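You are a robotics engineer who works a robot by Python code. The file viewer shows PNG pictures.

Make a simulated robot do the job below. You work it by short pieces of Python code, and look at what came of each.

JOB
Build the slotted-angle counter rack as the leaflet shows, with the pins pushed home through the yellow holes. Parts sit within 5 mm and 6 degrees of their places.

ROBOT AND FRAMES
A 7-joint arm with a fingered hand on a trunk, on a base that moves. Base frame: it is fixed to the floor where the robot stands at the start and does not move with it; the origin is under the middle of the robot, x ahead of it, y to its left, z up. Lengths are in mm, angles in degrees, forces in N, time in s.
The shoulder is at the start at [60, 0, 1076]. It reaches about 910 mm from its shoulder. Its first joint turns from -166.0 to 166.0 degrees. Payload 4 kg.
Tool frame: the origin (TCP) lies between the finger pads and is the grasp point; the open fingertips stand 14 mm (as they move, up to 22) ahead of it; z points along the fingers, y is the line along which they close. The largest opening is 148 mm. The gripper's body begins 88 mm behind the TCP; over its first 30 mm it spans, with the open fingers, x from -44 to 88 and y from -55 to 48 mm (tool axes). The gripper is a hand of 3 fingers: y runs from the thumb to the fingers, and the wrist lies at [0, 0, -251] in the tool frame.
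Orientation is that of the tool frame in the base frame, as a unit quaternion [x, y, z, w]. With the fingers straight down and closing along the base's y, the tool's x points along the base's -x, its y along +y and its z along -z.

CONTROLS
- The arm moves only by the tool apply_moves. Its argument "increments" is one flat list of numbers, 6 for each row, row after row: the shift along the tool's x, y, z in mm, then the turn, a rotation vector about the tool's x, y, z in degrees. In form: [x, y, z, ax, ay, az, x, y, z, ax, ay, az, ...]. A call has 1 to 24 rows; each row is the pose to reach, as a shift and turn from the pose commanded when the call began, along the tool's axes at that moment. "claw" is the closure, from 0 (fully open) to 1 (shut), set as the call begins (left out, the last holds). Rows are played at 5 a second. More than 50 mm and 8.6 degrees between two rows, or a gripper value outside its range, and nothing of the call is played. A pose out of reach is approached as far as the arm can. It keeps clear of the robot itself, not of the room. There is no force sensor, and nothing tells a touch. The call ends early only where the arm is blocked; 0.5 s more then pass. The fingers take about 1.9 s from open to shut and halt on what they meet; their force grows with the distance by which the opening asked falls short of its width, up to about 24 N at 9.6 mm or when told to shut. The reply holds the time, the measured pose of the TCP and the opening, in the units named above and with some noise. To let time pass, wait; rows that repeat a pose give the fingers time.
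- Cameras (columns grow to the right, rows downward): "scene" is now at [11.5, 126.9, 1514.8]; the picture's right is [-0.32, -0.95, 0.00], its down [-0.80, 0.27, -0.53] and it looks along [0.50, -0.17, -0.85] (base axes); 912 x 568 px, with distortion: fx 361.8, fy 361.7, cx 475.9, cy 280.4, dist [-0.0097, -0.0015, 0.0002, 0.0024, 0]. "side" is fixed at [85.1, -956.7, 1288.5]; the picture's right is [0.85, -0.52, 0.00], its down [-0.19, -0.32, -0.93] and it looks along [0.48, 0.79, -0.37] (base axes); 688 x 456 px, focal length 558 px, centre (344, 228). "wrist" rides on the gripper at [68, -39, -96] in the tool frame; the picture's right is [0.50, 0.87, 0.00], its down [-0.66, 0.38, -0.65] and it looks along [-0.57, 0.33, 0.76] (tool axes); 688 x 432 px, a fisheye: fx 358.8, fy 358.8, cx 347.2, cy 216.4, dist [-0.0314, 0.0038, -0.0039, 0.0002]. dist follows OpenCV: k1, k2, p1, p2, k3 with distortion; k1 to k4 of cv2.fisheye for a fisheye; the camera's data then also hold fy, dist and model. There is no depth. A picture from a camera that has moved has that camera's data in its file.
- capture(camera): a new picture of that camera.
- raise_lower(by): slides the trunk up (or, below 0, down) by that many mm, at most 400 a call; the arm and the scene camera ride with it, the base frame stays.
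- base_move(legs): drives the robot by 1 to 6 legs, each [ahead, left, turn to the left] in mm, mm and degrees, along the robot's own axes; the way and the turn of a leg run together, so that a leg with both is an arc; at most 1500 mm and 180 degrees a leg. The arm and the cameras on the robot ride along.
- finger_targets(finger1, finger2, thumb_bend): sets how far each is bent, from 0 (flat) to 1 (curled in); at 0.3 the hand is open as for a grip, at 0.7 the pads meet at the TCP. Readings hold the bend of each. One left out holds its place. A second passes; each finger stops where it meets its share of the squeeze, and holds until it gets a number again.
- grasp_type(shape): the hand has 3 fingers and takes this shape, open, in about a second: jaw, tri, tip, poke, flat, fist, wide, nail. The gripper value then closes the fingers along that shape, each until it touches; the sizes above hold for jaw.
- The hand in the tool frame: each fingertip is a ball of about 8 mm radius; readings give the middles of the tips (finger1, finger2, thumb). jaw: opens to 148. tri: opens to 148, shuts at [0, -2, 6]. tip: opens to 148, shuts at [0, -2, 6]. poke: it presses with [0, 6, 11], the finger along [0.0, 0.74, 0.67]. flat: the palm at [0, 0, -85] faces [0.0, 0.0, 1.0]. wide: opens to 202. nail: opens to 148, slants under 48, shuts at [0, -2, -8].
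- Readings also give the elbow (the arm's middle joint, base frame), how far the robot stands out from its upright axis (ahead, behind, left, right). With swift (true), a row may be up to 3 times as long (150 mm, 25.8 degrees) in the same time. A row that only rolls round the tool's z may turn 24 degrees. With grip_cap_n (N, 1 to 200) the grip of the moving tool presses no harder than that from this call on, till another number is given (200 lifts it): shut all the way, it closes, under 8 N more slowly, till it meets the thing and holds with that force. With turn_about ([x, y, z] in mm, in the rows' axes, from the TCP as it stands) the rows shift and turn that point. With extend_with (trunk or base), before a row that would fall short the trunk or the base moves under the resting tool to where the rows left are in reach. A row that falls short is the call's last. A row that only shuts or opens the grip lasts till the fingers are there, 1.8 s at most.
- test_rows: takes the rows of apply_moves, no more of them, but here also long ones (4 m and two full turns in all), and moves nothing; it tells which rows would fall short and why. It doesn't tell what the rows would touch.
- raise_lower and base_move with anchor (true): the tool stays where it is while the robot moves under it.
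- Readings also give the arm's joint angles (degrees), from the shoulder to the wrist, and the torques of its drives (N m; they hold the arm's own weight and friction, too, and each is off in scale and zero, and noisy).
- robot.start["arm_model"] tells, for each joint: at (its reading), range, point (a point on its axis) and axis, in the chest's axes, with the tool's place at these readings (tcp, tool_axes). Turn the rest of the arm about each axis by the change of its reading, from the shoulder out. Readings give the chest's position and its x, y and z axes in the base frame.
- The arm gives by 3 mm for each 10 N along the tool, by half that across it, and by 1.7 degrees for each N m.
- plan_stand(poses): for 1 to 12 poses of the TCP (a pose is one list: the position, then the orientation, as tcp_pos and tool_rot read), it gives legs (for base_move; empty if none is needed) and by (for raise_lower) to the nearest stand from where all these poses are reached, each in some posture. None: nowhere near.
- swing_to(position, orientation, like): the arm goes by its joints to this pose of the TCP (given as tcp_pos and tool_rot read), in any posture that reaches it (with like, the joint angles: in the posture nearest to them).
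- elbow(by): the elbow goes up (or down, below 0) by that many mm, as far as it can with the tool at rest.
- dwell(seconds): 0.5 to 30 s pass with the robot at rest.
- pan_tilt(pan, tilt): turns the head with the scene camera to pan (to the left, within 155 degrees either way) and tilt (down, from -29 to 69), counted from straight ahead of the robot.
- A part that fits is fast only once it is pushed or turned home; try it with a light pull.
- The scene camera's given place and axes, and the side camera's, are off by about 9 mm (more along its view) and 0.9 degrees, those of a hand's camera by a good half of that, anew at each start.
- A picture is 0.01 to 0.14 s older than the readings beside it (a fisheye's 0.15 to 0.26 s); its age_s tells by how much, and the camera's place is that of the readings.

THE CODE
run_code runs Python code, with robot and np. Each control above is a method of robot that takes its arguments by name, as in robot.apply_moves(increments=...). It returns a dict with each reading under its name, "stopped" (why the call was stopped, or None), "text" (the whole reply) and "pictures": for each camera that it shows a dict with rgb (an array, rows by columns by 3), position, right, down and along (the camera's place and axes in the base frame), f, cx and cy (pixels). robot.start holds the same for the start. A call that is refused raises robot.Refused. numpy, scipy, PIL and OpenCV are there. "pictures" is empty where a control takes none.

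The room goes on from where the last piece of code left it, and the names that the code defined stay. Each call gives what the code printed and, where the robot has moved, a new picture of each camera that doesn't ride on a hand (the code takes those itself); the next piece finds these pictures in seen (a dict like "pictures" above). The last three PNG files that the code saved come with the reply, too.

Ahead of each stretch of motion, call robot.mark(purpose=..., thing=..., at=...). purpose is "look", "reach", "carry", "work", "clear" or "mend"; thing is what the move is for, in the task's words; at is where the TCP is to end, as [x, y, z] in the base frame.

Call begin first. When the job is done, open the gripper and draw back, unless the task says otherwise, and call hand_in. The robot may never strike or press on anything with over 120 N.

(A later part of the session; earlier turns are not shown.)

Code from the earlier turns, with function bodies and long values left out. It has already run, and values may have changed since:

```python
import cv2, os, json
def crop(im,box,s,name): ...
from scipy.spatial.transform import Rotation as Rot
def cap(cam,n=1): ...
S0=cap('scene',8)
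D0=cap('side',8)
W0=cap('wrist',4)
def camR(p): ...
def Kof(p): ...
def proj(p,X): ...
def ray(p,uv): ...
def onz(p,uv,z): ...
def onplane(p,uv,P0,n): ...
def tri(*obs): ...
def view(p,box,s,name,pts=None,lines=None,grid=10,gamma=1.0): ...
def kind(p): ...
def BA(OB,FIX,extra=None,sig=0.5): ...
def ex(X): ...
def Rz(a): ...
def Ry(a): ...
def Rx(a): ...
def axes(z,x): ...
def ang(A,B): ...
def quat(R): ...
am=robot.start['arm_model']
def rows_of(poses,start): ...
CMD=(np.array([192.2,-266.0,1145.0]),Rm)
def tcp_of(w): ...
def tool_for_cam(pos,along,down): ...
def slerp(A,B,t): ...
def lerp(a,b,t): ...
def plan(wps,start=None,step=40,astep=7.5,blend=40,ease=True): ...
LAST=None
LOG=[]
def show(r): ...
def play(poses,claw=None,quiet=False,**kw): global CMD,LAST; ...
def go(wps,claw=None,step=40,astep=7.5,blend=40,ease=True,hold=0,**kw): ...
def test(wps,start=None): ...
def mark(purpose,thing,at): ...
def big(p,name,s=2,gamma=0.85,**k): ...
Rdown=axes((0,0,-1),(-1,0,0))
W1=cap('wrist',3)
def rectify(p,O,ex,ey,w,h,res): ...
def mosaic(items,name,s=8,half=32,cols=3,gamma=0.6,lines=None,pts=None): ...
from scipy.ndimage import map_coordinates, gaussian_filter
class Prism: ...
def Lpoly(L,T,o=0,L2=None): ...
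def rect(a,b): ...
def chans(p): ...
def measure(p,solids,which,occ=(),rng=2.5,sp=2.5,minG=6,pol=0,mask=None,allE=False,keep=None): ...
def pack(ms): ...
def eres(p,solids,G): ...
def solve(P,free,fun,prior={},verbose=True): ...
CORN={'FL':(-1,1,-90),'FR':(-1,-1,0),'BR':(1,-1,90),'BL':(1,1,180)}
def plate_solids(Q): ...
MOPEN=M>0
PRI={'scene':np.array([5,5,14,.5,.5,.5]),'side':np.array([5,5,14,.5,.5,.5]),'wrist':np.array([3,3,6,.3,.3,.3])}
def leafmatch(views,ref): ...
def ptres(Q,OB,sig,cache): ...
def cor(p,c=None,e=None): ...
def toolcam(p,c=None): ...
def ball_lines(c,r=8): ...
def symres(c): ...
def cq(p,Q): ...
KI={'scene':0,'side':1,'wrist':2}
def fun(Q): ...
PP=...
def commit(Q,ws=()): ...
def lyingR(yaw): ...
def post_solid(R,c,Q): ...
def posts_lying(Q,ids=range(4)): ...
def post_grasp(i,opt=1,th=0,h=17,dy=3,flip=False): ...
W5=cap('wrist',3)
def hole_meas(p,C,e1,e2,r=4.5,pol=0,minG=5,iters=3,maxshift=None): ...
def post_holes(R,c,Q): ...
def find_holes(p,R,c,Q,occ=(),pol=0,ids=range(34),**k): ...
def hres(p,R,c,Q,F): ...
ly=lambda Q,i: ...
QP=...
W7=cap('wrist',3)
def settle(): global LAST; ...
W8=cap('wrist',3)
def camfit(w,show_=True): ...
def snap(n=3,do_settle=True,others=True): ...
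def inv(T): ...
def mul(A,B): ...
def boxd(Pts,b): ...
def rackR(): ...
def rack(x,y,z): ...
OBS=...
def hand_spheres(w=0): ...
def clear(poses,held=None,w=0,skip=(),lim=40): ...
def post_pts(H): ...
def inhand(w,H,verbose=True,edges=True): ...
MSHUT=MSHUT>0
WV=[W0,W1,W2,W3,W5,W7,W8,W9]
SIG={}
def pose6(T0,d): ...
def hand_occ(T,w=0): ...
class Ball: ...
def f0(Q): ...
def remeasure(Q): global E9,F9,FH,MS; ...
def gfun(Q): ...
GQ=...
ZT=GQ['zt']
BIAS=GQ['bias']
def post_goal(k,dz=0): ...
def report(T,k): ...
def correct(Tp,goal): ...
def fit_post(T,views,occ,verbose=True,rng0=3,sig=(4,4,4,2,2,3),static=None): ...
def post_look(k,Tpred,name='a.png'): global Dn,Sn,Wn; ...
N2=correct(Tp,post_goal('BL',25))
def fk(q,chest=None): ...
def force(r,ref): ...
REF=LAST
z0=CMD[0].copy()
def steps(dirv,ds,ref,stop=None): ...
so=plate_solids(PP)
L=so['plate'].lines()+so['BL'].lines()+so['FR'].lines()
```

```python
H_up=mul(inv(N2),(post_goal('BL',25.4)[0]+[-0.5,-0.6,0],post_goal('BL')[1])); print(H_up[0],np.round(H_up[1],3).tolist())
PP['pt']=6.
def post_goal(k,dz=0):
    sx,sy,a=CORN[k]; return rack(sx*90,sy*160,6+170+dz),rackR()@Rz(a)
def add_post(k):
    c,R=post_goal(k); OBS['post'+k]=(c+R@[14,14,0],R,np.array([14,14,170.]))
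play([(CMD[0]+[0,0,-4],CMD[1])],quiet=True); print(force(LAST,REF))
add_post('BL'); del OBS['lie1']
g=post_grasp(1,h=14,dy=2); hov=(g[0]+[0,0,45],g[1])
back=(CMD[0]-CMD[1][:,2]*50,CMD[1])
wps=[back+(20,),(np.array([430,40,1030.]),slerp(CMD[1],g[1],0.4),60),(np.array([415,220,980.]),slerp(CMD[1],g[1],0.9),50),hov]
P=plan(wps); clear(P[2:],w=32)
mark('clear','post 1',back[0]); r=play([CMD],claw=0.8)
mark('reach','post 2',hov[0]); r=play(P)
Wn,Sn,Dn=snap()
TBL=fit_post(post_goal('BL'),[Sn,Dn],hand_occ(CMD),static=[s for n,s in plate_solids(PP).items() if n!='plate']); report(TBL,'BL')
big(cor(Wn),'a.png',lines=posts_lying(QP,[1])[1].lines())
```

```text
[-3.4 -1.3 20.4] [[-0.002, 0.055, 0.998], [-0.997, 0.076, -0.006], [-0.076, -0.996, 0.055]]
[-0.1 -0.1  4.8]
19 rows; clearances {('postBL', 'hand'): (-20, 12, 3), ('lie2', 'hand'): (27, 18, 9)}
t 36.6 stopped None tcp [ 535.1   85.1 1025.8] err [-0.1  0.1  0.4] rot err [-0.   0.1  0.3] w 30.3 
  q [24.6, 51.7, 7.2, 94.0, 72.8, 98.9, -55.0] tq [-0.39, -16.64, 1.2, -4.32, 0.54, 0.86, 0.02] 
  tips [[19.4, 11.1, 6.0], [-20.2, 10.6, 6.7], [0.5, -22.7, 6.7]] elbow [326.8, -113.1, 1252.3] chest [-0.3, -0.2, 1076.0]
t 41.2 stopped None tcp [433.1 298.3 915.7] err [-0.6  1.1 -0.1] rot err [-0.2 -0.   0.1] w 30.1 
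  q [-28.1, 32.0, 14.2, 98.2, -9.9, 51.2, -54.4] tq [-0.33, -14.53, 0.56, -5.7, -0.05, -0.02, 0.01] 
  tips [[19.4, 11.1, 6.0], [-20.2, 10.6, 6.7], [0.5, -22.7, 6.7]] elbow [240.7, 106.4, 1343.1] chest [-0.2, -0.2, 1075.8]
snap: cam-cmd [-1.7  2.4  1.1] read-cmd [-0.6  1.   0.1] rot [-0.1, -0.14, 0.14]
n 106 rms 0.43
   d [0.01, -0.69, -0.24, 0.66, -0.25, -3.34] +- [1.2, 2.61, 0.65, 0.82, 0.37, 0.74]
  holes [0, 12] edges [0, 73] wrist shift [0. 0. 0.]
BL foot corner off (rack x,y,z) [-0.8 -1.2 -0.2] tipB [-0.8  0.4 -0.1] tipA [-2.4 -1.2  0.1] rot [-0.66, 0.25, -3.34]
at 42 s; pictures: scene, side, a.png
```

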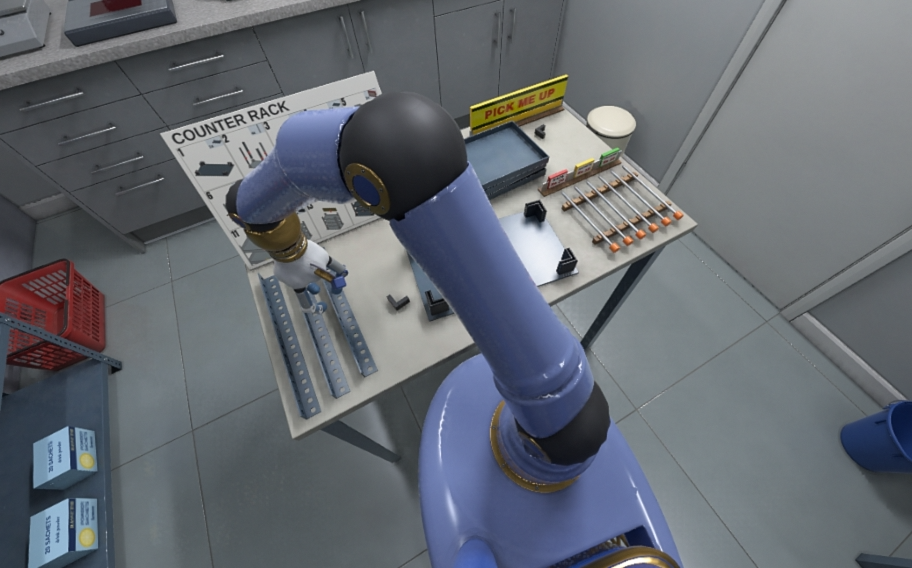

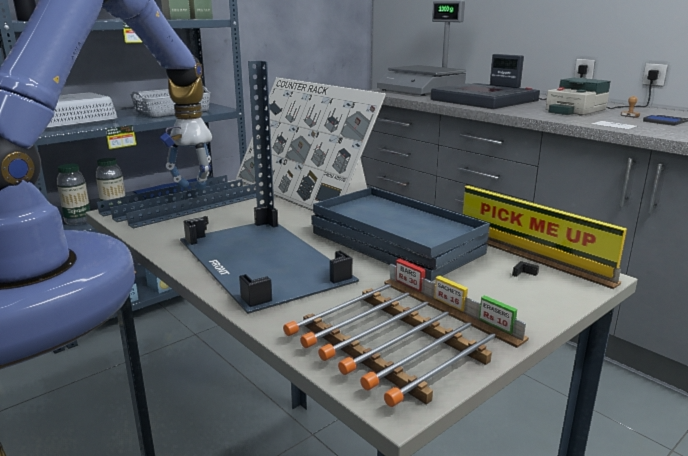

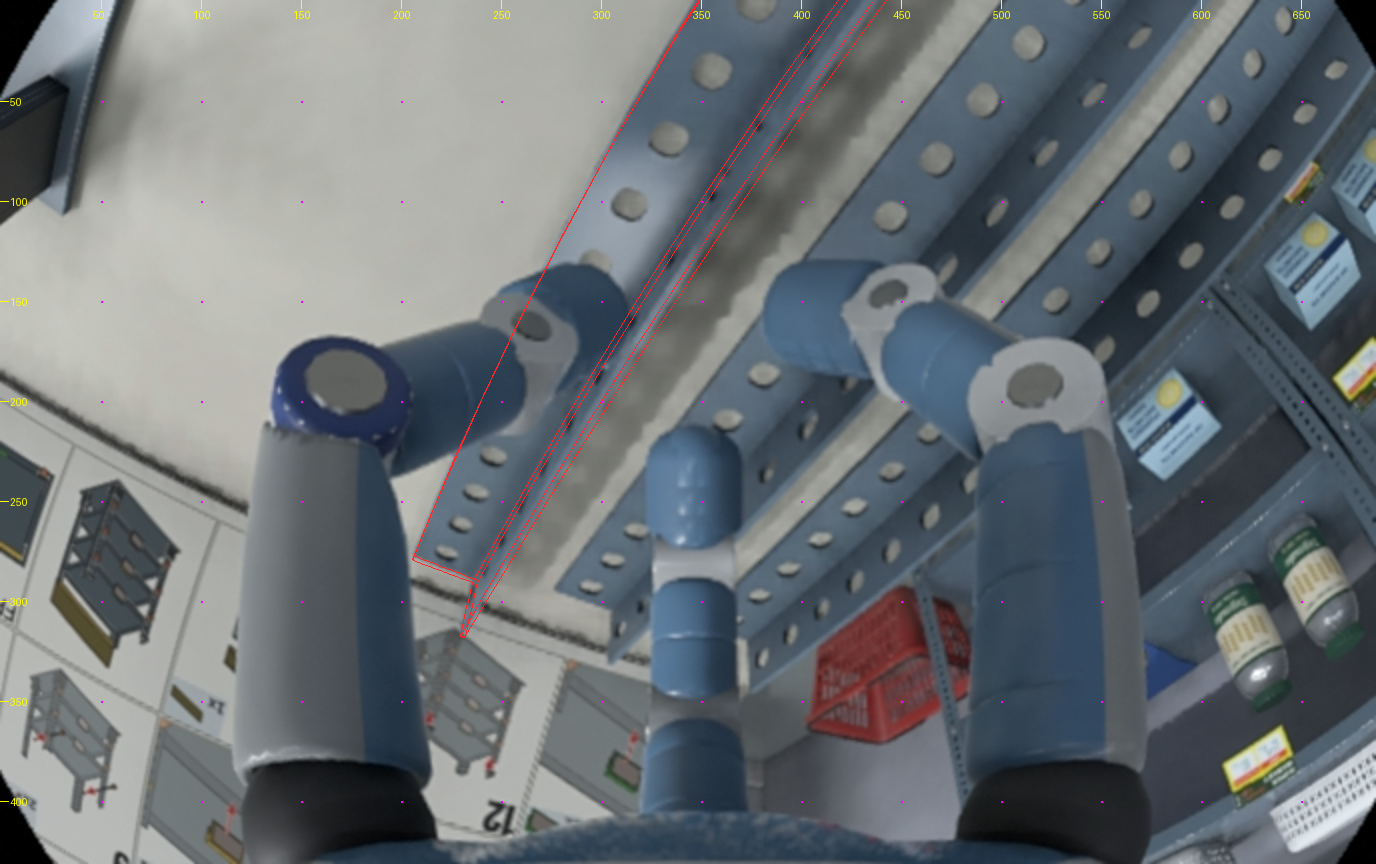

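```python
def clear(poses,held=None,w=0,skip=(),lim=40,need=8,hneed=5):
    C,rad=hand_spheres(w); res={}; dense=[]
    for a,b in zip(poses,poses[1:]): dense+=[a,lerp(a,b,.5)]
    dense.append(poses[-1])
    for n,(p,R) in enumerate(dense):
        for nm,b in OBS.items():
            if nm in skip: continue
            d=boxd(C@R.T+p,b)-rad; k=(nm,'hand')
            if d.min()<res.get(k,(lim,))[0]: res[k]=(round(d.min()),n/2,int(d.argmin()))
            if held is not None:
                d=boxd(held@R.T+p,b); k=(nm,'held')
                if d.min()<res.get(k,(lim,))[0]: res[k]=(round(d.min()),n/2)
    print(len(poses),'rows; clearances',res)
    assert all(v[0]>=(need if k[1]=='hand' else hneed) for k,v in res.items()),'TOO CLOSE'
def arm_occ(r=None,w=0):
    r=r or LAST; T,pts,axs=fk(r['joint angles']); ch=np.array(r['chest position']); pts=pts+ch; el=np.array(r['elbow']); out=hand_occ(CMD,w)
    for a,b in ((pts[1],el),(el,pts[4]),(pts[4],pts[5])):
        for t in np.linspace(0,1,9): out.append(Ball(a+(b-a)*t,58))
    return out+[Ball(el,66)]
def fit_plate(views,occ,rngs=(4,2.5,1.5),start=None,extra=()):
    Q=dict(PP)
    if start is not None: Q['pl']=np.array(start,float)
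    views=[cor(p) for p in views]
    for it,rg in enumerate(rngs):
        so=plate_solids(Q); so['plate']=Prism(rect(*Q['pab']),3,6,so['plate'].R,so['plate'].t)
        E=[(p,pack(measure(p,so,list(so),occ=(list(occ) if kind(p)!='wrist' else [])+list(extra),rng=rg*(2 if kind(p)=='wrist' else 1),pol=1,sp=3,minG=10))) for p in views]
        def f(Q):
            so=plate_solids(Q); so['plate']=Prism(rect(*Q['pab']),3,6,so['plate'].R,so['plate'].t)
            return np.concatenate([(eres(p,so,G)+BIAS[KI[kind(p)]])/0.5 for p,G in E])
        Q=solve(Q,['pl'],f,verbose=it==len(rngs)-1)
    return Q['pl']
print(Sn['position'],S0['position'],LAST['robot x, y, heading'])
print(onz(cor(Dn),[(248.5,310),(357,282),(180,240)],ZT+5))
a=onz(cor(Dn),[(248.5,310)],ZT+5)[0]; b=onz(cor(Dn),[(180,240)],ZT+5)[0]; yw=np.degrees(np.arctan2(*(b-a)[1::-1]))-90; c=a+Rz(yw)@[105,175,0]; print(c,yw)
for vs in ([Dn],[Sn],[Sn,Dn]): pl=fit_plate(vs,arm_occ(),start=(c[0],c[1],yw),extra=[post_solid(TBL[1],TBL[0],QP)])
PP['pl']=pl
so=plate_solids(PP); L=sum([s.lines() for s in so.values()],[])
view(cor(Dn),(170,190,380,320),6,'a.png',gamma=0.7,lines=L); view(cor(Sn),(395,185,595,330),5,'b.png',gamma=0.7,lines=L)
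```

```text
[  11.6  127.1 1514.7] [  11.5  126.9 1514.8] [-0.8, 1.8, -0.2]
[[ 349.6 -230.8  854.8]
 [ 545.1 -237.   854.8]
 [ 337.5  104.8  854.8]]
[448.2 -52.2 854.8] 2.069625171067443
n 166 rms 0.73
   pl [445.26, -60.02, 1.13] +- [0.12, 0.22, 0.05]
n 33 rms 0.52
   pl [446.12, -55.24, 1.18] +- [0.67, 0.34, 0.23]
n 191 rms 0.90
   pl [445.4, -59.6, 1.18] +- [0.12, 0.22, 0.05]
at 42 s; pictures: a.png, b.png
```

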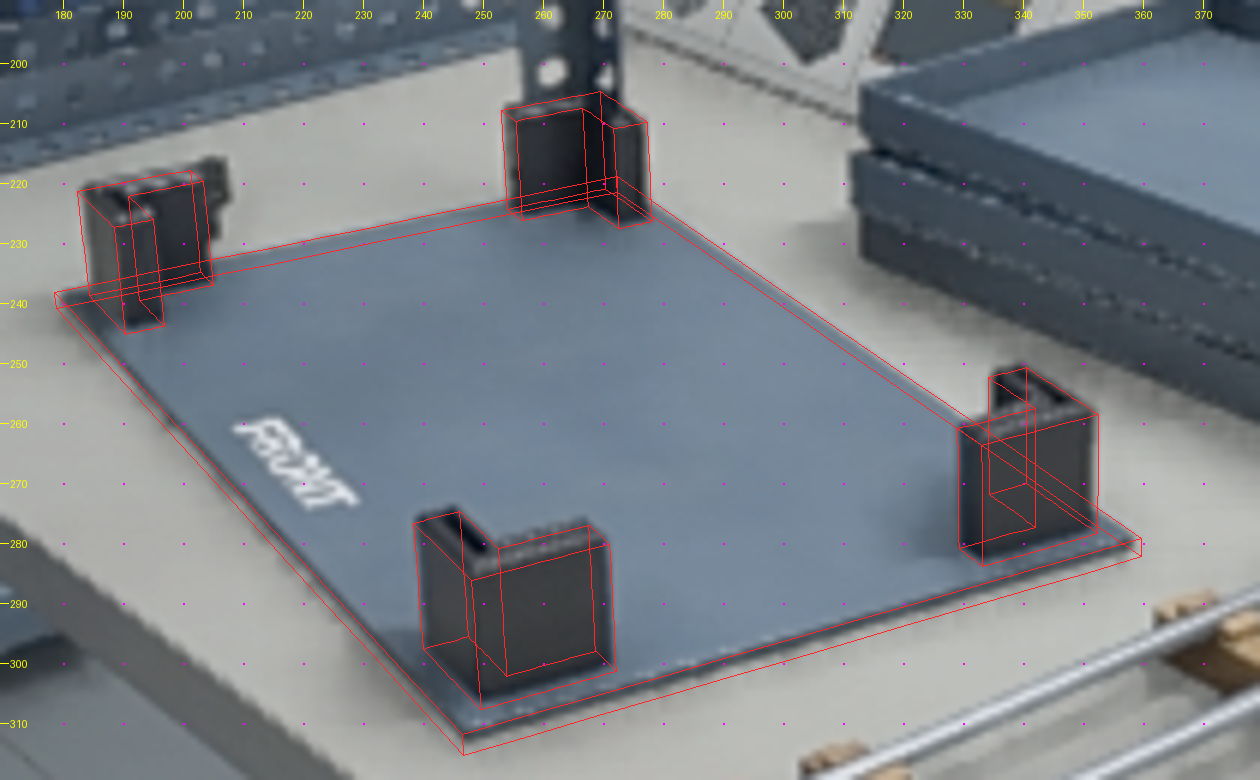

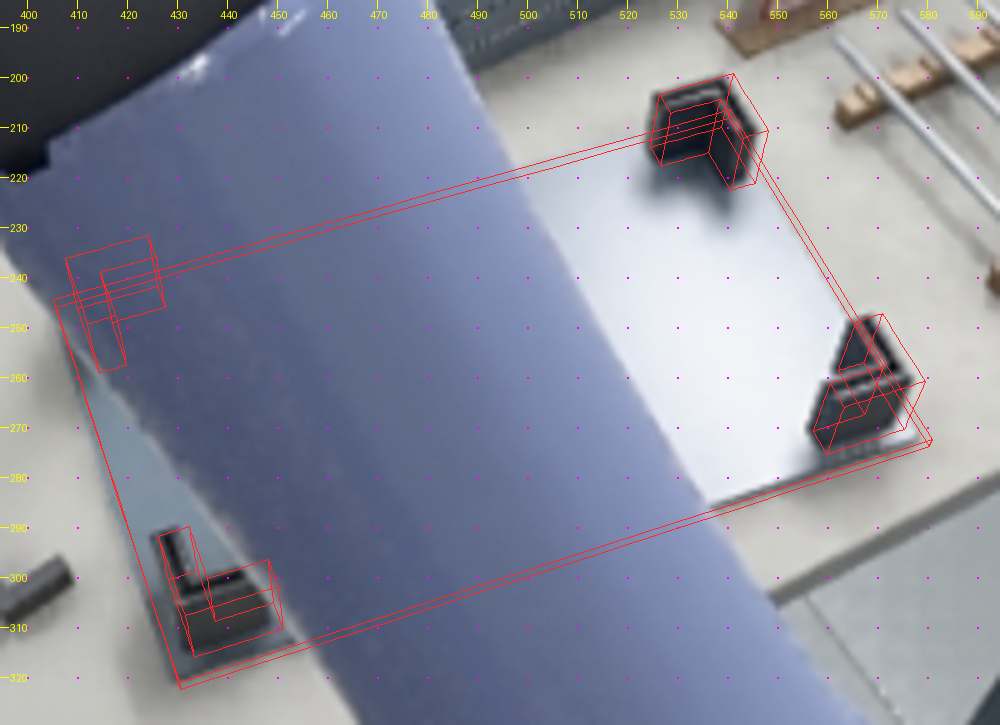

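```python
def chans(p):
    p=p.get('raw',p)
    if '_l' not in p: p['_l']=gaussian_filter(400*(p['rgb'].astype(float)/255)**2.2,(0.5,0.5,0))
    return p['_l']
def plate_solids(Q):
    R=Rz(Q['pl'][2]); c=np.array([Q['pl'][0],Q['pl'][1],Q['zt']]); d={'plate':Prism(rect(*Q['pab']),Q['pz0'],Q['pt'],R,c)}
    for k,(sx,sy,a) in CORN.items():
        d[k]=Prism(Lpoly(Q['sL'],Q['sT']),Q['pt'],Q['sH'],R@Rz(a),c+R@np.array([sx*Q['sAB'][0],sy*Q['sAB'][1],0]))
    return d
GQ.update(pz0=3.,pt=6.,bias=np.zeros(3),pT=2.)
for it in range(2):
    remeasure(GQ)
    GQ=solve(GQ,[k for k in GQ if k not in('pL',)],gfun,prior={**{k:(0,PRI[k]) for k in PRI},'pt':(6,1),'pz0':(3,1.5),'bias':(0,.3),'pT':(2.2,.3),**SIG},verbose=it==1)
for w in WV: print(np.round(GQ[w['key']],2).tolist())
```

```text
[2, 8, 13, 20, 16, 9, 4, 4, 5, 14, 23, 23, 13, 17, 7, 3, 20, 26, 19, 24, 20] [8, 6, 3]
[2, 8, 13, 20, 17, 9, 4, 4, 5, 14, 23, 23, 13, 17, 7, 3, 20, 26, 19, 24, 20] [8, 6, 3]
n 2431 rms 0.53
   pl [454.07, -59.0, 3.36] +- [1.18, 1.07, 0.07]
   zt 849.24 +- [1.28]
   pab [104.52, 174.5] +- [0.14, 0.17]
   pt 4.94 +- [0.25]
   sAB [95.63, 165.41] +- [0.11, 0.15]
   sL 38.75 +- [0.12]
   sT 13.04 +- [0.12]
   sH 44.06 +- [0.23]
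   scene [-0.86, -7.89, -19.12, -0.51, 0.3, 0.08] +- [1.52, 1.0, 1.5, 0.06, 0.06, 0.06]
   side [1.38, -1.88, -0.63, 0.16, -0.4, -0.17] +- [1.44, 1.13, 2.12, 0.05, 0.07, 0.06]
   wrist [-0.03, 2.87, -5.3, -0.5, 0.14, -0.01] +- [0.2, 0.6, 1.9, 0.06, 0.06, 0.07]
   bias [0.07, -0.08, -0.12] +- [0.06, 0.06, 0.08]
   pW 28.09 +- [0.15]
   pT 1.7 +- [0.25]
   hO 15.73 +- [0.13]
   p1 [434.11, 296.23, 10.92] +- [1.18, 1.08, 0.07]
   p2 [411.64, 351.84, 10.43] +- [1.19, 1.08, 0.07]
   p3 [391.56, 408.58, 10.72] +- [1.2, 1.08, 0.07]
   d9 [-0.79, 4.59, -2.12, 0.03, -0.23, 3.98] +- [1.19, 1.11, 1.23, 0.08, 0.06, 0.48]
   pz0 0.24 +- [0.34]
[-0.01, 0.34, 0.22, -0.0, 0.02, 0.06]
[1.41, 1.34, 0.68, 0.16, 0.05, -0.02]
[-1.7, -1.85, -2.44, 0.25, -0.01, -0.1]
[0.02, -0.42, -0.26, 0.27, 0.04, -0.15]
[-0.28, 0.17, 0.69, -0.02, 0.01, -0.06]
[0.06, -0.57, 1.08, -0.03, 0.03, 0.02]
[1.12, 0.23, -0.81, 0.02, 0.02, 0.03]
[0.27, 0.09, -1.02, -0.13, -0.01, 0.02]
at 42 s; pictures: none, as the robot has not moved
```

```python
commit(GQ,WV); PP.update({k:GQ[k] for k in ('zt','pab','pt','pz0','sAB','sL','sT','sH')}); ZT=GQ['zt']; QP.update({k:GQ[k] for k in ('pW','hO','p1','p2','p3','zt')}); QP['pT']=2.; QP['hO']=15.9; BIAS=np.zeros(3)
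def fit_plate(views,occ,rngs=(3,2,1.5),start=None,extra=(),verbose=True):
    Q=dict(PP)
    if start is not None: Q['pl']=np.array(start,float)
    views=[cor(p) for p in views]
    for it,rg in enumerate(rngs):
        so=plate_solids(Q)
        E=[(p,pack(measure(p,so,list(so),occ=(list(occ) if kind(p)!='wrist' else [])+list(extra),rng=rg*(2 if kind(p)=='wrist' else 1),pol=1,sp=3,minG=8))) for p in views]
        Q=solve(Q,['pl'],lambda Q:np.concatenate([eres(p,plate_solids(Q),G)/0.5 for p,G in E]),verbose=verbose and it==len(rngs)-1)
    return Q['pl']
for vs in ([D0],[S0]): fit_plate(vs,[],start=GQ['pl'])
for vs in ([Dn],[Sn],[Sn,Dn]): pl=fit_plate(vs,arm_occ(),start=(446,-57,1.15),extra=[post_solid(TBL[1],TBL[0],QP)])
PP['pl']=pl
def shift_of(a,b,box):
    x0,y0,x1,y1=box; A=chans(a)[y0:y1,x0:x1].mean(2).astype(np.float32); B=chans(b)[y0:y1,x0:x1].mean(2).astype(np.float32)
    Wm=np.eye(2,3,dtype=np.float32); cc,Wm=cv2.findTransformECC(A,B,Wm,cv2.MOTION_TRANSLATION,(3,50,1e-5),None,1); return np.round(Wm[:,2],2).tolist()
print('scene shift',shift_of(S0,Sn,(560,150,630,215)),shift_of(S0,Sn,(170,120,230,190)),'side',shift_of(D0,Dn,(400,250,520,340)))
def fit_lying(w,i):
    Q=dict(QP); q=cor(w)
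    for it in range(3):
        so=posts_lying(Q,[j for j in LY]); F=find_holes(q,*ly(Q,i),Q,occ=[so[j] for j in so if j!=i],pol=1,ids=range(17))
        Q=solve(Q,['p%d'%i,'zt'],lambda Q:hres(q,*ly(Q,i),Q,F)/0.3,prior={'zt':(ZT,1)},verbose=it==2)
    print('was',QP['p%d'%i]); return Q['p%d'%i],Q['zt']
LY=[1,2,3]
M30=cv2.dilate(((MSHUT|MOPEN)*1).astype(np.uint8),np.ones((1,1)))*0
for poly in [[(112,432),(128,210),(135,175),(165,165),(238,158),(245,145),(285,128),(316,150),(300,195),(255,222),(198,240),(222,420),(222,432)],[(320,432),(320,225),(347,208),(374,225),(376,432)],[(472,432),(486,228),(425,195),(378,170),(385,128),(465,128),(475,150),(545,170),(562,215),(578,380),(580,432)],[(200,432),(200,420),(345,402),(480,415),(480,432)]]:
    cv2.fillPoly(M30,[np.array(poly,np.int32)],1)
M30=M30>0; Wn['mask']=M30
p1,zt1=fit_lying(Wn,1)
```

```text
n 169 rms 0.48
   pl [454.13, -58.81, 3.44] +- [0.12, 0.2, 0.05]
n 150 rms 0.79
   pl [453.7, -58.88, 3.35] +- [0.15, 0.17, 0.07]
n 164 rms 0.49
   pl [447.22, -55.28, 1.21] +- [0.13, 0.21, 0.05]
n 32 rms 0.49
   pl [447.33, -55.43, 1.14] +- [0.68, 0.35, 0.24]
n 196 rms 0.49
   pl [447.21, -55.33, 1.2] +- [0.12, 0.17, 0.05]
scene shift [0.05999999865889549, 0.0] [0.03999999910593033, -0.029999999329447746] side [-0.009999999776482582, 0.009999999776482582]
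n 13 rms 0.61
   p1 [433.18, 296.04, 10.86] +- [0.13, 0.1, 0.06]
   zt 849.06 +- [0.21]
was [434.1 296.2  10.9]
at 42 s; pictures: none, as the robot has not moved
```

```python
def upd_rack():
    for k,(sx,sy,a) in CORN.items():
        OBS['s'+k]=(rack(sx*77,sy*147,22),rackR(),np.array([19.5,19.5,22]))
        if 'post'+k in OBS: add_post(k)
upd_rack()
OBS['trunk']=(np.array([30,0,780.]),np.eye(3),np.array([185,190,150.])); OBS['column']=(np.array([60,0,1040.]),np.eye(3),np.array([75,75,120.]))
QP['p1']=p1; g=post_grasp(1,h=14.5,dy=2)
mark('reach','post 2',g[0]); go([g],step=20); play([CMD],claw=1.0)
G=mul(post_goal('BR',56),inv(H_up)); print(G[0],np.round(G[1],2).tolist())
Ry_=axes((0,1,0),(0,0,1))
wps=[(g[0]+[0,0,70],g[1],40),(np.array([375,215,1070.]),slerp(g[1],Rz(-20)@Ry_,0.5),80),(np.array([410,-10,1100.]),Rz(-40)@Ry_,80),(G[0]+[0,0,20],G[1],15),G]
P=plan(wps); clear(P[2:],post_pts(H_up)); 
A=[P[i] for i in range(len(P)-1,-1,-2)][::-1]; print(robot.test_rows(increments=rows_of(A,CMD))['text'])
```

```text
t 42.9 stopped None tcp [434.1 297.2 870. ] err [ 1.1  0.2 -0.7] rot err [-0.1 -0.   0. ] w 30.1 
  q [-28.6, 36.4, 13.3, 100.1, -11.4, 44.9, -53.4] tq [0.08, -14.38, 0.55, -5.25, -0.1, -0.02, -0.06] 
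  tips [[19.4, 11.1, 6.0], [-20.2, 10.6, 6.7], [0.5, -22.7, 6.7]] elbow [259.5, 117.3, 1325.2] chest [-0.4, -0.0, 1075.8]
t 44.4 stopped None tcp [434.5 296.9 869.7] err [ 1.5 -0.1 -1. ] rot err [-0.1 -0.   0. ] w 2.0 
  q [-28.6, 36.5, 13.3, 100.1, -11.4, 44.8, -53.4] tq [-0.32, -14.78, 0.54, -5.3, -0.05, 0.01, -0.02] 
  tips [[7.6, 4.5, 4.4], [-4.3, 3.9, 6.3], [0.9, -9.5, 6.7]] elbow [257.3, 117.3, 1325.8] chest [-0.3, -0.0, 1075.8]
[ 520.  -213.6 1083.5] [[-0.06, -0.05, 1.0], [-0.0, -1.0, -0.06], [1.0, -0.01, 0.06]]
29 rows; clearances {('postBL', 'hand'): (12, 5.0, 3), ('postBL', 'held'): (11, 9.5), ('sBR', 'held'): (18, 28.0)}
would fall short: row 15, 16 (row 15: joint 4 at its end (1 is at the shoulder); short by 9.0 mm and 50.0 degrees; another posture of the arm reaches the last pose; with extend_with the robot looks for a place from which the rows are in reach)
fingertips at the last pose, as now bent (base frame): [[524.0, -219.0, 1091.0], [526.0, -218.0, 1079.0], [526.0, -205.0, 1084.0]]
at 44 s; pictures: scene, side
```

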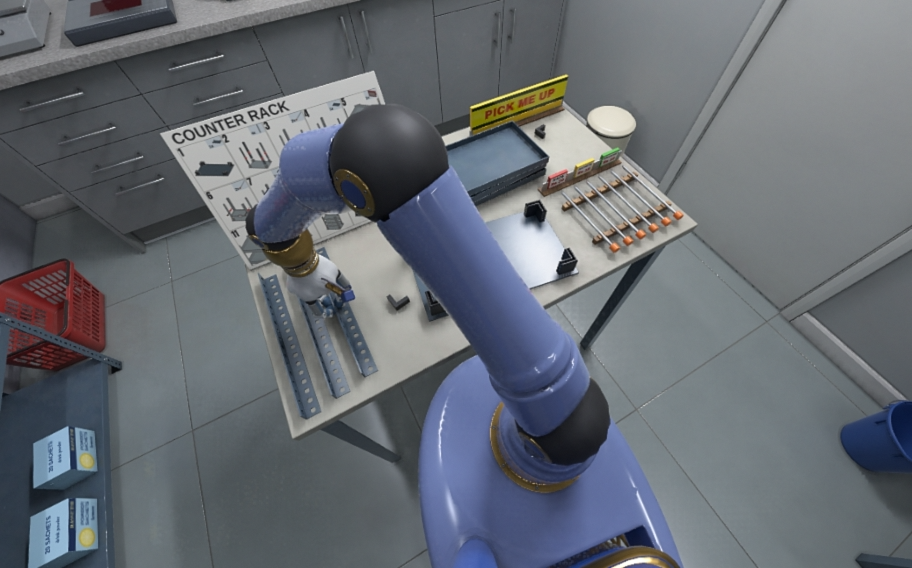

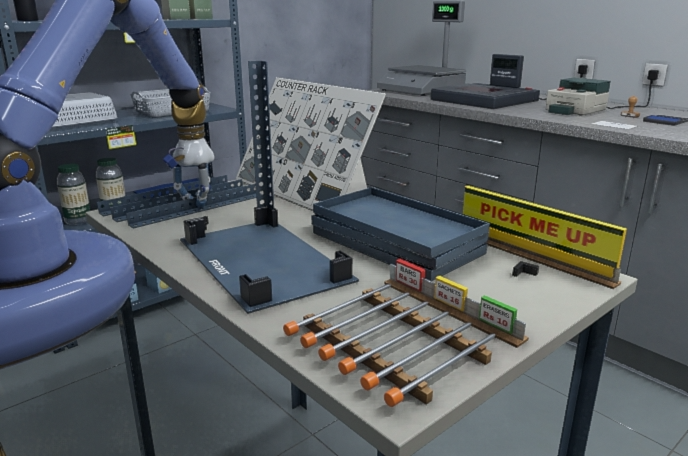

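```python
LIM=np.array(am['range'])
def CH(): return np.array([np.mean([l[1]['chest position'][i] for l in LOG[-1:]]) for i in range(3)]),np.array(LAST['chest axes']).T
def FK(q,ch=None):
    ch=ch or CH(); T,pts,axs=fk(q); return mul(ch,T),pts@ch[1].T+ch[0],axs@ch[1].T
def ik(q,T,ch=None,n=25,qn=None):
    q=np.array(q,float)
    for it in range(n):
        C,pts,axs=FK(q,ch); e=np.r_[(T[0]-C[0])/300,Rot.from_matrix(T[1]@C[1].T).as_rotvec()]
        if np.linalg.norm(e)<1e-4 and qn is None: break
        J=np.r_[np.cross(axs,C[0]-pts).T/300,axs.T]; mid=LIM.mean(1); hr=(LIM[:,1]-LIM[:,0])/2; u=(q-mid)/hr
        Wt=1/(1+8*np.clip(abs(u)-0.7,0,1)/0.3); Jw=J*Wt; Ji=Jw.T@np.linalg.inv(Jw@Jw.T+1e-4*np.eye(6)); dq=Wt*(Ji@e)
        if qn is not None: dq+=(np.eye(7)-np.linalg.pinv(J)@J)@np.radians(qn-q)*0.3
        dq*=min(1,0.3/(abs(dq).max()+1e-9)); q=np.clip(q+np.degrees(dq),LIM[:,0],LIM[:,1])
    C=FK(q,ch)[0]; return q,np.linalg.norm(T[0]-C[0])+ang(T[1],C[1])
def simq(P,q=None,ch=None,verbose=True,skip=(),every=3):
    q=np.array(LAST['joint angles'] if q is None else q); out=[]; res={}
    for n,T in enumerate(P):
        q,e=ik(q,T,ch); out.append(q); C,pts,axs=FK(q,ch)
        S_=np.r_[np.linspace(pts[3],pts[4],3),np.linspace(pts[4],pts[5],6)]
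        for nm,b in OBS.items():
            if nm in('trunk','column') or nm in skip: continue
            d=(boxd(S_,b)-52).min()
            if d<res.get(nm,(50,))[0]: res[nm]=(round(d),n)
        if verbose and (n%every==0 or n==len(P)-1 or e>1): print(n,np.round(q).astype(int),'err %.1f'%e,'elbow',np.round(pts[3]))
    print('forearm clearance',res); return np.array(out)
def rt(P): 
    k=int(np.ceil(len(P)/24)); A=[P[i] for i in range(len(P)-1,-1,-k)][::-1]; print(robot.test_rows(increments=rows_of(A,CMD))['text'].split('\nfingertips')[0])
def zr(yaw,pitch,roll):
    "tool z: yaw about vertical, pitch up from straight down; roll about tool z; (0,0,0)=Rdown"
    return Rz(yaw)@Ry(-pitch)@Rdown@Rz(roll)
print(ang(g[1],zr(10.86,0,0)),ang(G[1],zr(-3,93,180)))
wps=[(g[0]+[0,0,70],g[1],40),(np.array([395,255,1080.]),zr(15,15,10),80),(np.array([400,60,1130.]),zr(5,30,30),80),(np.array([450,-140,1130.]),zr(-10,65,110),80),(G[0]+[0,0,20],G[1],15),G]
P=plan(wps); clear(P[2:],post_pts(H_up),need=-99,hneed=-99); Qs=simq(P)
```

```text
0.001944956208826667 0.425402496925734
33 rows; clearances {('postBL', 'held'): (-7, 6.0), ('sBR', 'held'): (18, 32.0)}
0 [-28  34  14 100 -11  47 -54] err 0.0 elbow [ 249.  111. 1334.]
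3 [-27  17  15 105  -9  53 -52] err 0.0 elbow [ 172.   68. 1388.]
6 [-23  -5  12 117  -7  51 -49] err 0.0 elbow [  63.   10. 1414.]
9 [-16 -20   3 128  -5  45 -48] err 0.0 elbow [ -17.  -21. 1405.]
12 [-11 -27  -6 135  -1  35 -45] err 0.0 elbow [ -57.  -27. 1393.]
15 [ -9 -30 -15 140   6  24 -42] err 0.0 elbow [ -74.  -30. 1385.]
18 [-10 -31 -24 145  15  11 -38] err 0.0 elbow [ -78.  -41. 1383.]
21 [-23 -32 -40 147  23  -2 -34] err 0.0 elbow [ -74.  -83. 1376.]
22 [-30 -34 -48 147  25  -6 -32] err 3.7 elbow [ -73. -107. 1369.]
23 [-37 -37 -55 147  25 -10 -30] err 5.2 elbow [ -71. -135. 1357.]
24 [-43 -41 -61 147  25 -15 -28] err 4.6 elbow [ -69. -165. 1342.]
25 [-49 -46 -67 147  24 -18 -25] err 2.1 elbow [ -67. -196. 1321.]
27 [-57 -58 -75 146  21 -24 -21] err 0.0 elbow [ -62. -255. 1263.]
30 [-64 -69 -86 144  -2 -29   6] err 0.0 elbow [ -47. -296. 1202.]
33 [-69 -72 -96 141 -24 -37  35] err 0.0 elbow [ -20. -313. 1176.]
34 [-70 -72 -99 141 -27 -39  37] err 0.0 elbow [ -16. -315. 1173.]
forearm clearance {}
at 44 s; pictures: none, as the robot has not moved
```

```python
wps=[(g[0]+[-5,0,70],g[1],40),(np.array([355,262,1020.]),zr(11,0,45),60),(np.array([410,40,1060.]),zr(0,10,95),100),(np.array([500,-170,1095.]),zr(-8,50,135),80),(G[0]+[0,0,20],G[1],15),G]
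P=plan(wps,step=45,astep=8.3); clear(P[2:],post_pts(H_up),need=-99,hneed=-99); Qs=simq(P); rt(P)
```

```text
29 rows; clearances {('postBL', 'held'): (-7, 15.5), ('sBR', 'held'): (18, 28.0)}
0 [-28  34  14 100 -11  47 -54] err 0.0 elbow [ 247.  110. 1336.]
3 [-30  21  12 104  -5  56 -37] err 0.0 elbow [ 189.   84. 1378.]
6 [-32  11   8 110  -2  58 -17] err 0.0 elbow [ 141.   57. 1400.]
9 [-28   2   3 117  -1  57  -3] err 0.0 elbow [ 101.   23. 1411.]
12 [-21  -5  -4 122  -2  54   7] err 0.0 elbow [  70.    1. 1414.]
15 [-13  -9 -12 125   0  46  13] err 0.0 elbow [  42.  -12. 1414.]
18 [ -8 -11 -22 129   9  29  10] err 0.0 elbow [  29.  -18. 1413.]
21 [-27 -12 -52 133  48  13 -21] err 0.0 elbow [  31.  -47. 1410.]
24 [-64 -56 -77 137  56 -22 -41] err 0.0 elbow [ -29. -262. 1270.]
27 [-66 -72 -86 141   6 -27   4] err 0.0 elbow [ -36. -307. 1183.]
30 [-70 -75 -98 141 -25 -37  33] err 0.0 elbow [ -20. -319. 1158.]
forearm clearance {}
every row is in reach
at 44 s; pictures: scene, side
```

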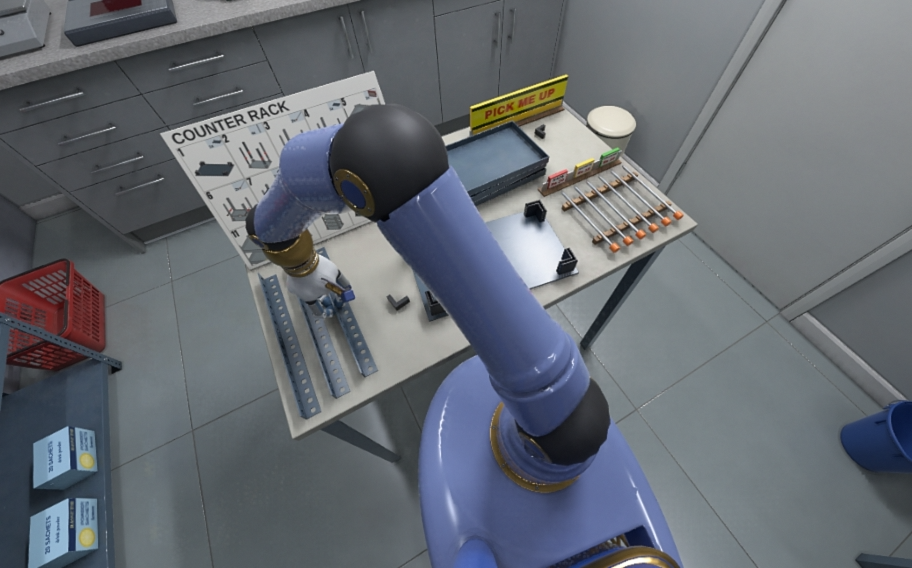

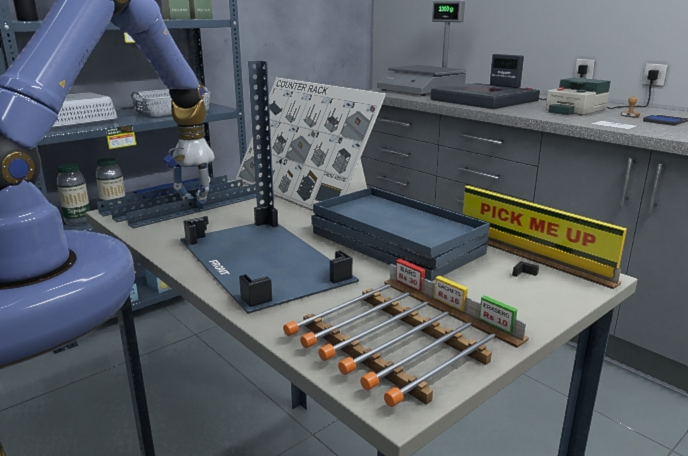

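```python
wps=[(g[0]+[-5,0,70],g[1],40),(np.array([355,262,1020.]),zr(11,0,45),60),(np.array([400,0,1055.]),zr(-5,8,75),100),(np.array([495,-205,1100.]),zr(-24,55,112),70),(G[0]+[0,0,20],G[1],15),G]
P=plan(wps,step=45,astep=8.3); clear(P[2:],post_pts(H_up),need=25,hneed=15); Qs=simq(P,every=2)
```

```text
29 rows; clearances {('postBL', 'held'): (14, 5.0), ('sBR', 'held'): (18, 28.0)}
Traceback (most recent call last):
  File "code45", line 3, in <module>
    P=plan(wps,step=45,astep=8.3); clear(P[2:],post_pts(H_up),need=25,hneed=15); Qs=simq(P,every=2)
                                   ~~~~~^^^^^^^^^^^^^^^^^^^^^^^^^^^^^^^^^^^^^^^
  File "code39", line 15, in clear
    assert all(v[0]>=(need if k[1]=='hand' else hneed) for k,v in res.items()),'TOO CLOSE'
           ~~~^^^^^^^^^^^^^^^^^^^^^^^^^^^^^^^^^^^^^^^^^^^^^^^^^^^^^^^^^^^^^^^^
AssertionError: TOO CLOSE
at 44 s; pictures: none, as the robot has not moved
```

```python
wps=[(g[0]+[-8,0,65],g[1],30),(np.array([335,285,1010.]),zr(11,0,35),50),(np.array([365,150,1040.]),zr(5,0,68),60),(np.array([405,-20,1060.]),zr(-5,10,78),60),(np.array([495,-205,1100.]),zr(-24,55,112),70),(G[0]+[0,0,20],G[1],15),G]
P=plan(wps,step=45,astep=8.3); clear(P[2:],post_pts(H_up),need=25,hneed=17); Qs=simq(P,every=4)
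mark('carry','post 2',G[0]); r=play(P)
Tp=post_look('BR',mul(CMD,H_up))
```

```text
30 rows; clearances {('postBL', 'held'): (21, 14.5), ('sBR', 'held'): (18, 29.0)}
0 [-28  34  14 100 -11  47 -54] err 0.0 elbow [ 246.  110. 1336.]
4 [-34  15  12 109  -4  57 -26] err 0.0 elbow [ 158.   74. 1392.]
8 [-29   3   5 117   0  60  -6] err 0.0 elbow [ 107.   30. 1410.]
12 [-16  -6  -9 123  -2  57  -5] err 0.0 elbow [  60.   -6. 1414.]
16 [ -6 -12 -19 129  -3  35   0] err 0.0 elbow [  25.  -15. 1412.]
20 [ -7 -11 -30 134   7   7   6] err 0.0 elbow [  31.  -22. 1413.]
24 [-58 -33 -80 138  14 -16   3] err 0.0 elbow [  -7. -171. 1360.]
28 [-66 -66 -89 141  -5 -30  17] err 0.0 elbow [ -32. -296. 1213.]
31 [ -70  -70 -100  141  -29  -40   40] err 0.0 elbow [ -13. -312. 1184.]
forearm clearance {}
t 51.8 stopped None tcp [ 521.1 -213.  1083.1] err [ 1.1  0.6 -0.4] rot err [-0.1  0.   0.2] w 2.3 
  q [-69.3, -79.4, -95.8, 140.8, -20.8, -35.3, 25.8] tq [-0.41, 11.9, 7.87, -1.1, -0.83, -0.67, -0.03] 
  tips [[4.9, 3.7, 4.4], [-4.1, 5.2, 4.8], [-0.5, -4.3, 4.6]] elbow [-20.4, -323.9, 1135.1] chest [-0.3, -0.2, 1076.7]
snap: cam-cmd [0.7 1.4 0.5] read-cmd [ 1.   0.4 -0.6] rot [-0.1, 0.19, 0.18]
n 173 rms 0.71
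   d [1.59, -2.12, 2.89, -0.84, 2.4, -0.45] +- [0.2, 0.12, 0.16, 0.06, 0.06, 0.53]
  holes [2, 7, 5] edges [18, 54, 64] wrist shift [-0.5 -1.4 -0.3]
BR foot corner off (rack x,y,z) [ 4.6 -5.5 59.1] tipB [ 4.8 -5.6 57.9] tipA [ 4.6 -5.3 58.6] rot [-2.4, -0.84, -0.45]
at 52 s; pictures: scene, side, a.png
```

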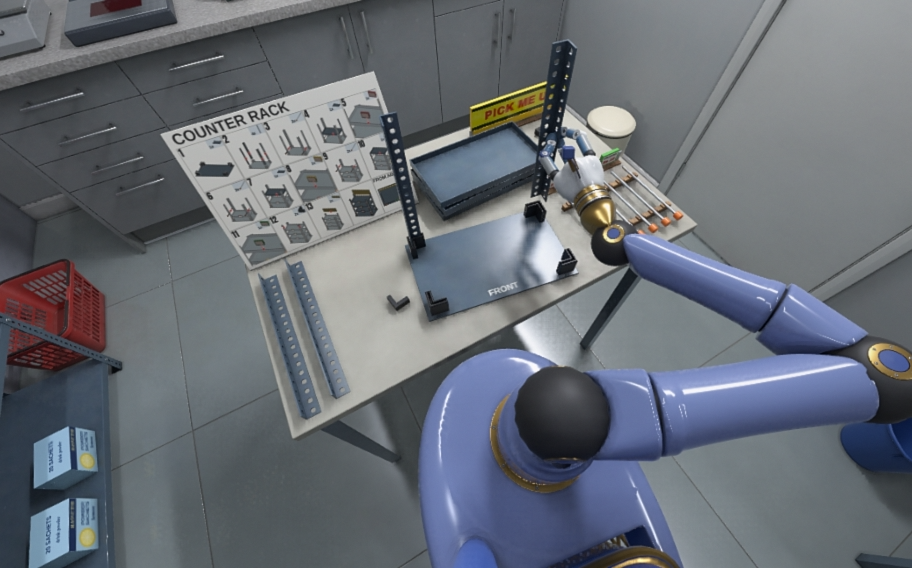

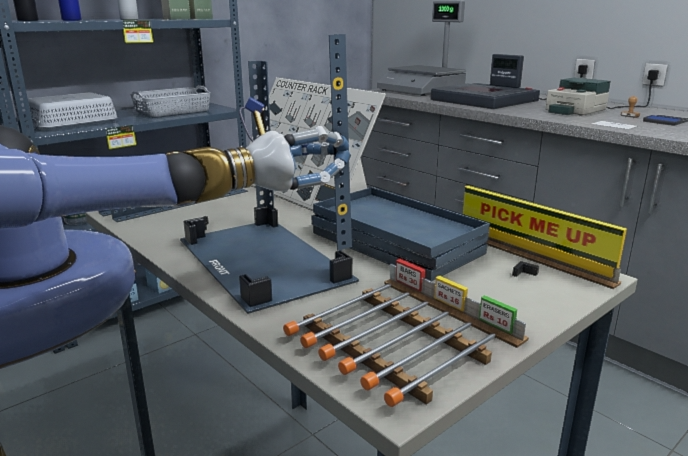

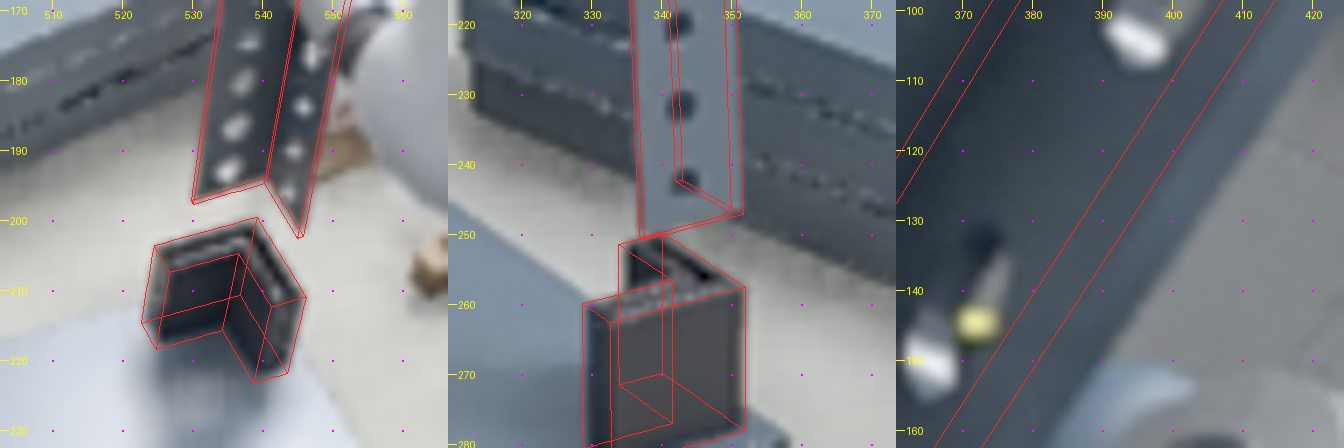

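```python
L=post_solid(Tp[1],Tp[0],QP).lines()
view(cor(Wn),(220,0,520,380),3.2,'a.png',lines=L,pts=post_holes(Tp[1],Tp[0],QP),gamma=0.6,grid=20)
mosaic([(cor(Sn),Tp[0]+[0,0,130]),(cor(Dn),Tp[0]+[0,0,130])],'b.png',s=8,half=36,cols=2,gamma=0.6,lines=L,pts=post_holes(Tp[1],Tp[0],QP))
```

```text
at 52 s; pictures: a.png, b.png
```

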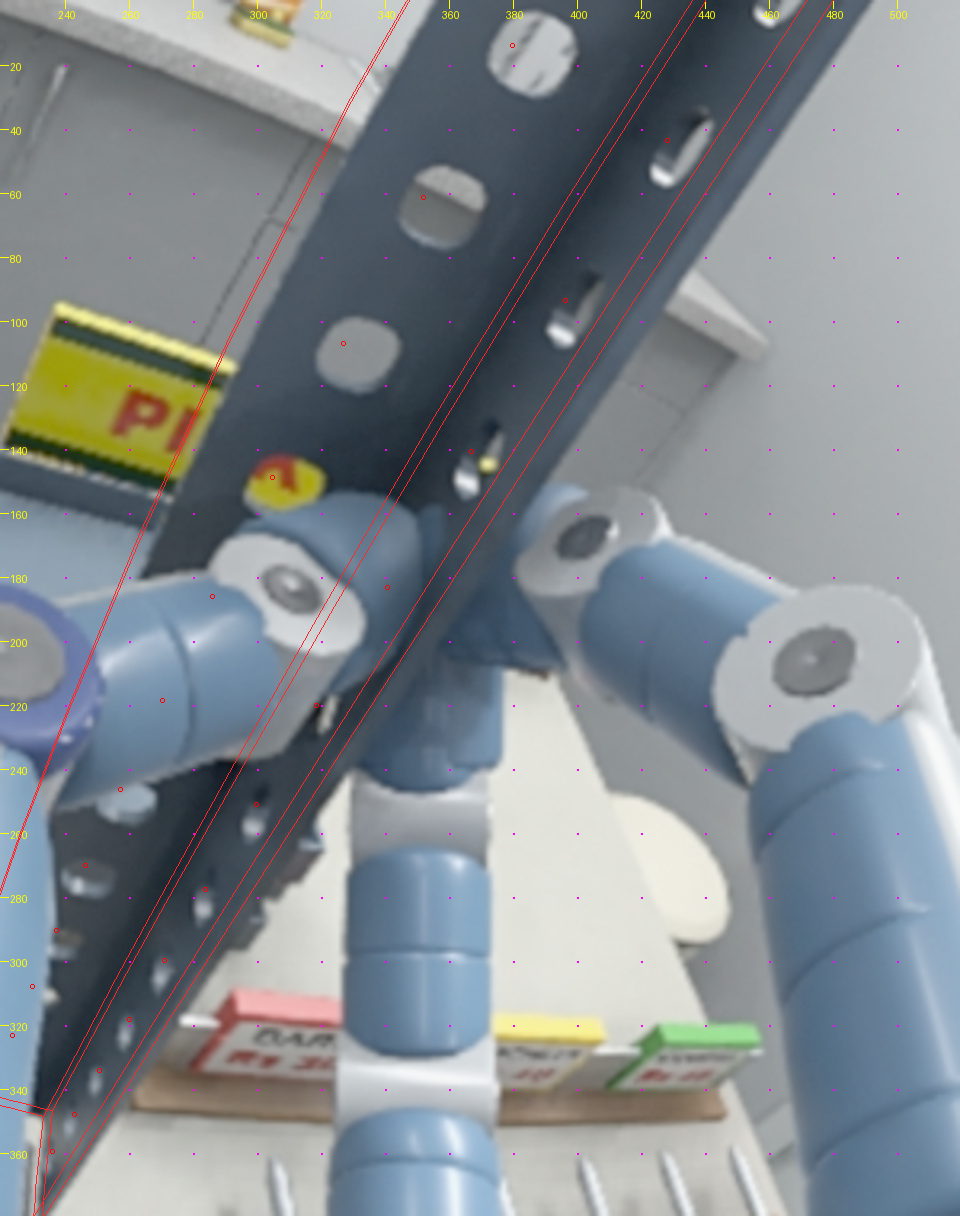

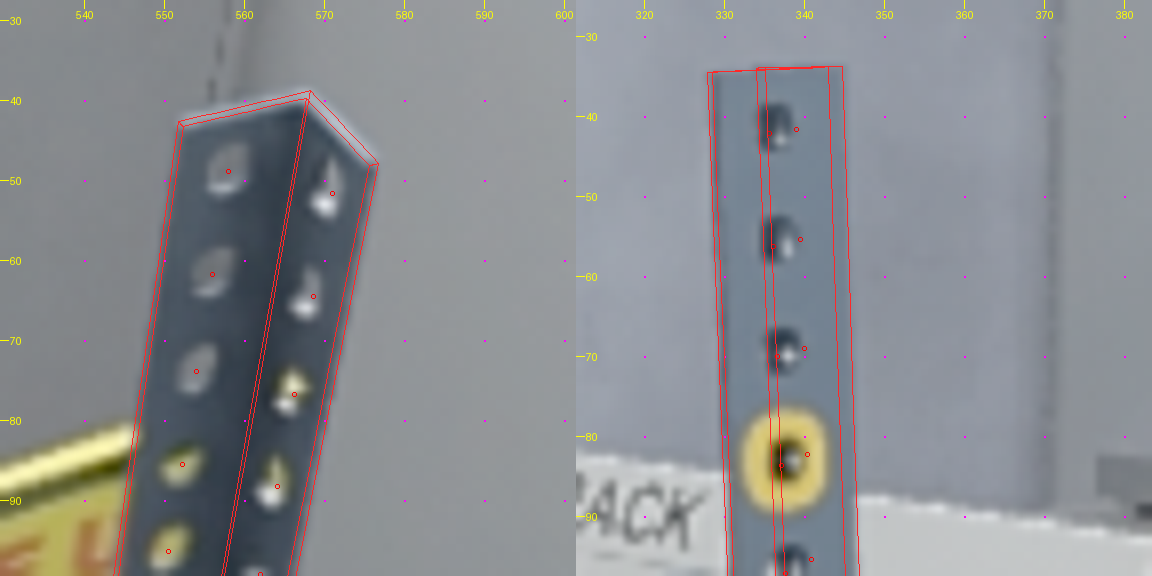

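```python
goal=post_goal('BR',44); N=correct(Tp,goal); print(N[0]-CMD[0])
mark('carry','post 2',N[0]); go([N],step=8,astep=2)
Tp=post_look('BR',goal)
```

```text
[ -2.1  -1.8 -14.6]
t 53.5 stopped None tcp [ 519.1 -213.6 1069.9] err [1.2 1.8 1. ] rot err [-0.1  0.   0.1] w 2.3 
  q [-69.5, -76.2, -99.6, 140.7, -26.7, -36.4, 34.9] tq [-0.82, 11.03, 7.66, -1.0, -0.71, -0.81, -0.01] 
  tips [[4.9, 3.7, 4.4], [-4.1, 5.2, 4.8], [-0.5, -4.3, 4.6]] elbow [-21.7, -316.6, 1152.6] chest [0.9, 0.0, 1077.4]
snap: cam-cmd [-0.8  0.6  0.1] read-cmd [1.2 1.9 0.6] rot [-0.13, 0.16, 0.12]
n 163 rms 0.73
   d [-0.41, 0.6, -0.61, 0.11, -0.02, -0.35] +- [0.22, 0.13, 0.21, 0.06, 0.06, 0.53]
  holes [2, 2, 4] edges [27, 53, 58] wrist shift [-1.  -1.2  0.9]
BR foot corner off (rack x,y,z) [-0.9 -0.4 43.4] tipB [-0.8 -0.4 43.4] tipA [-0.9 -0.2 43.4] rot [0.02, 0.11, -0.35]
at 54 s; pictures: scene, side, a.png
```

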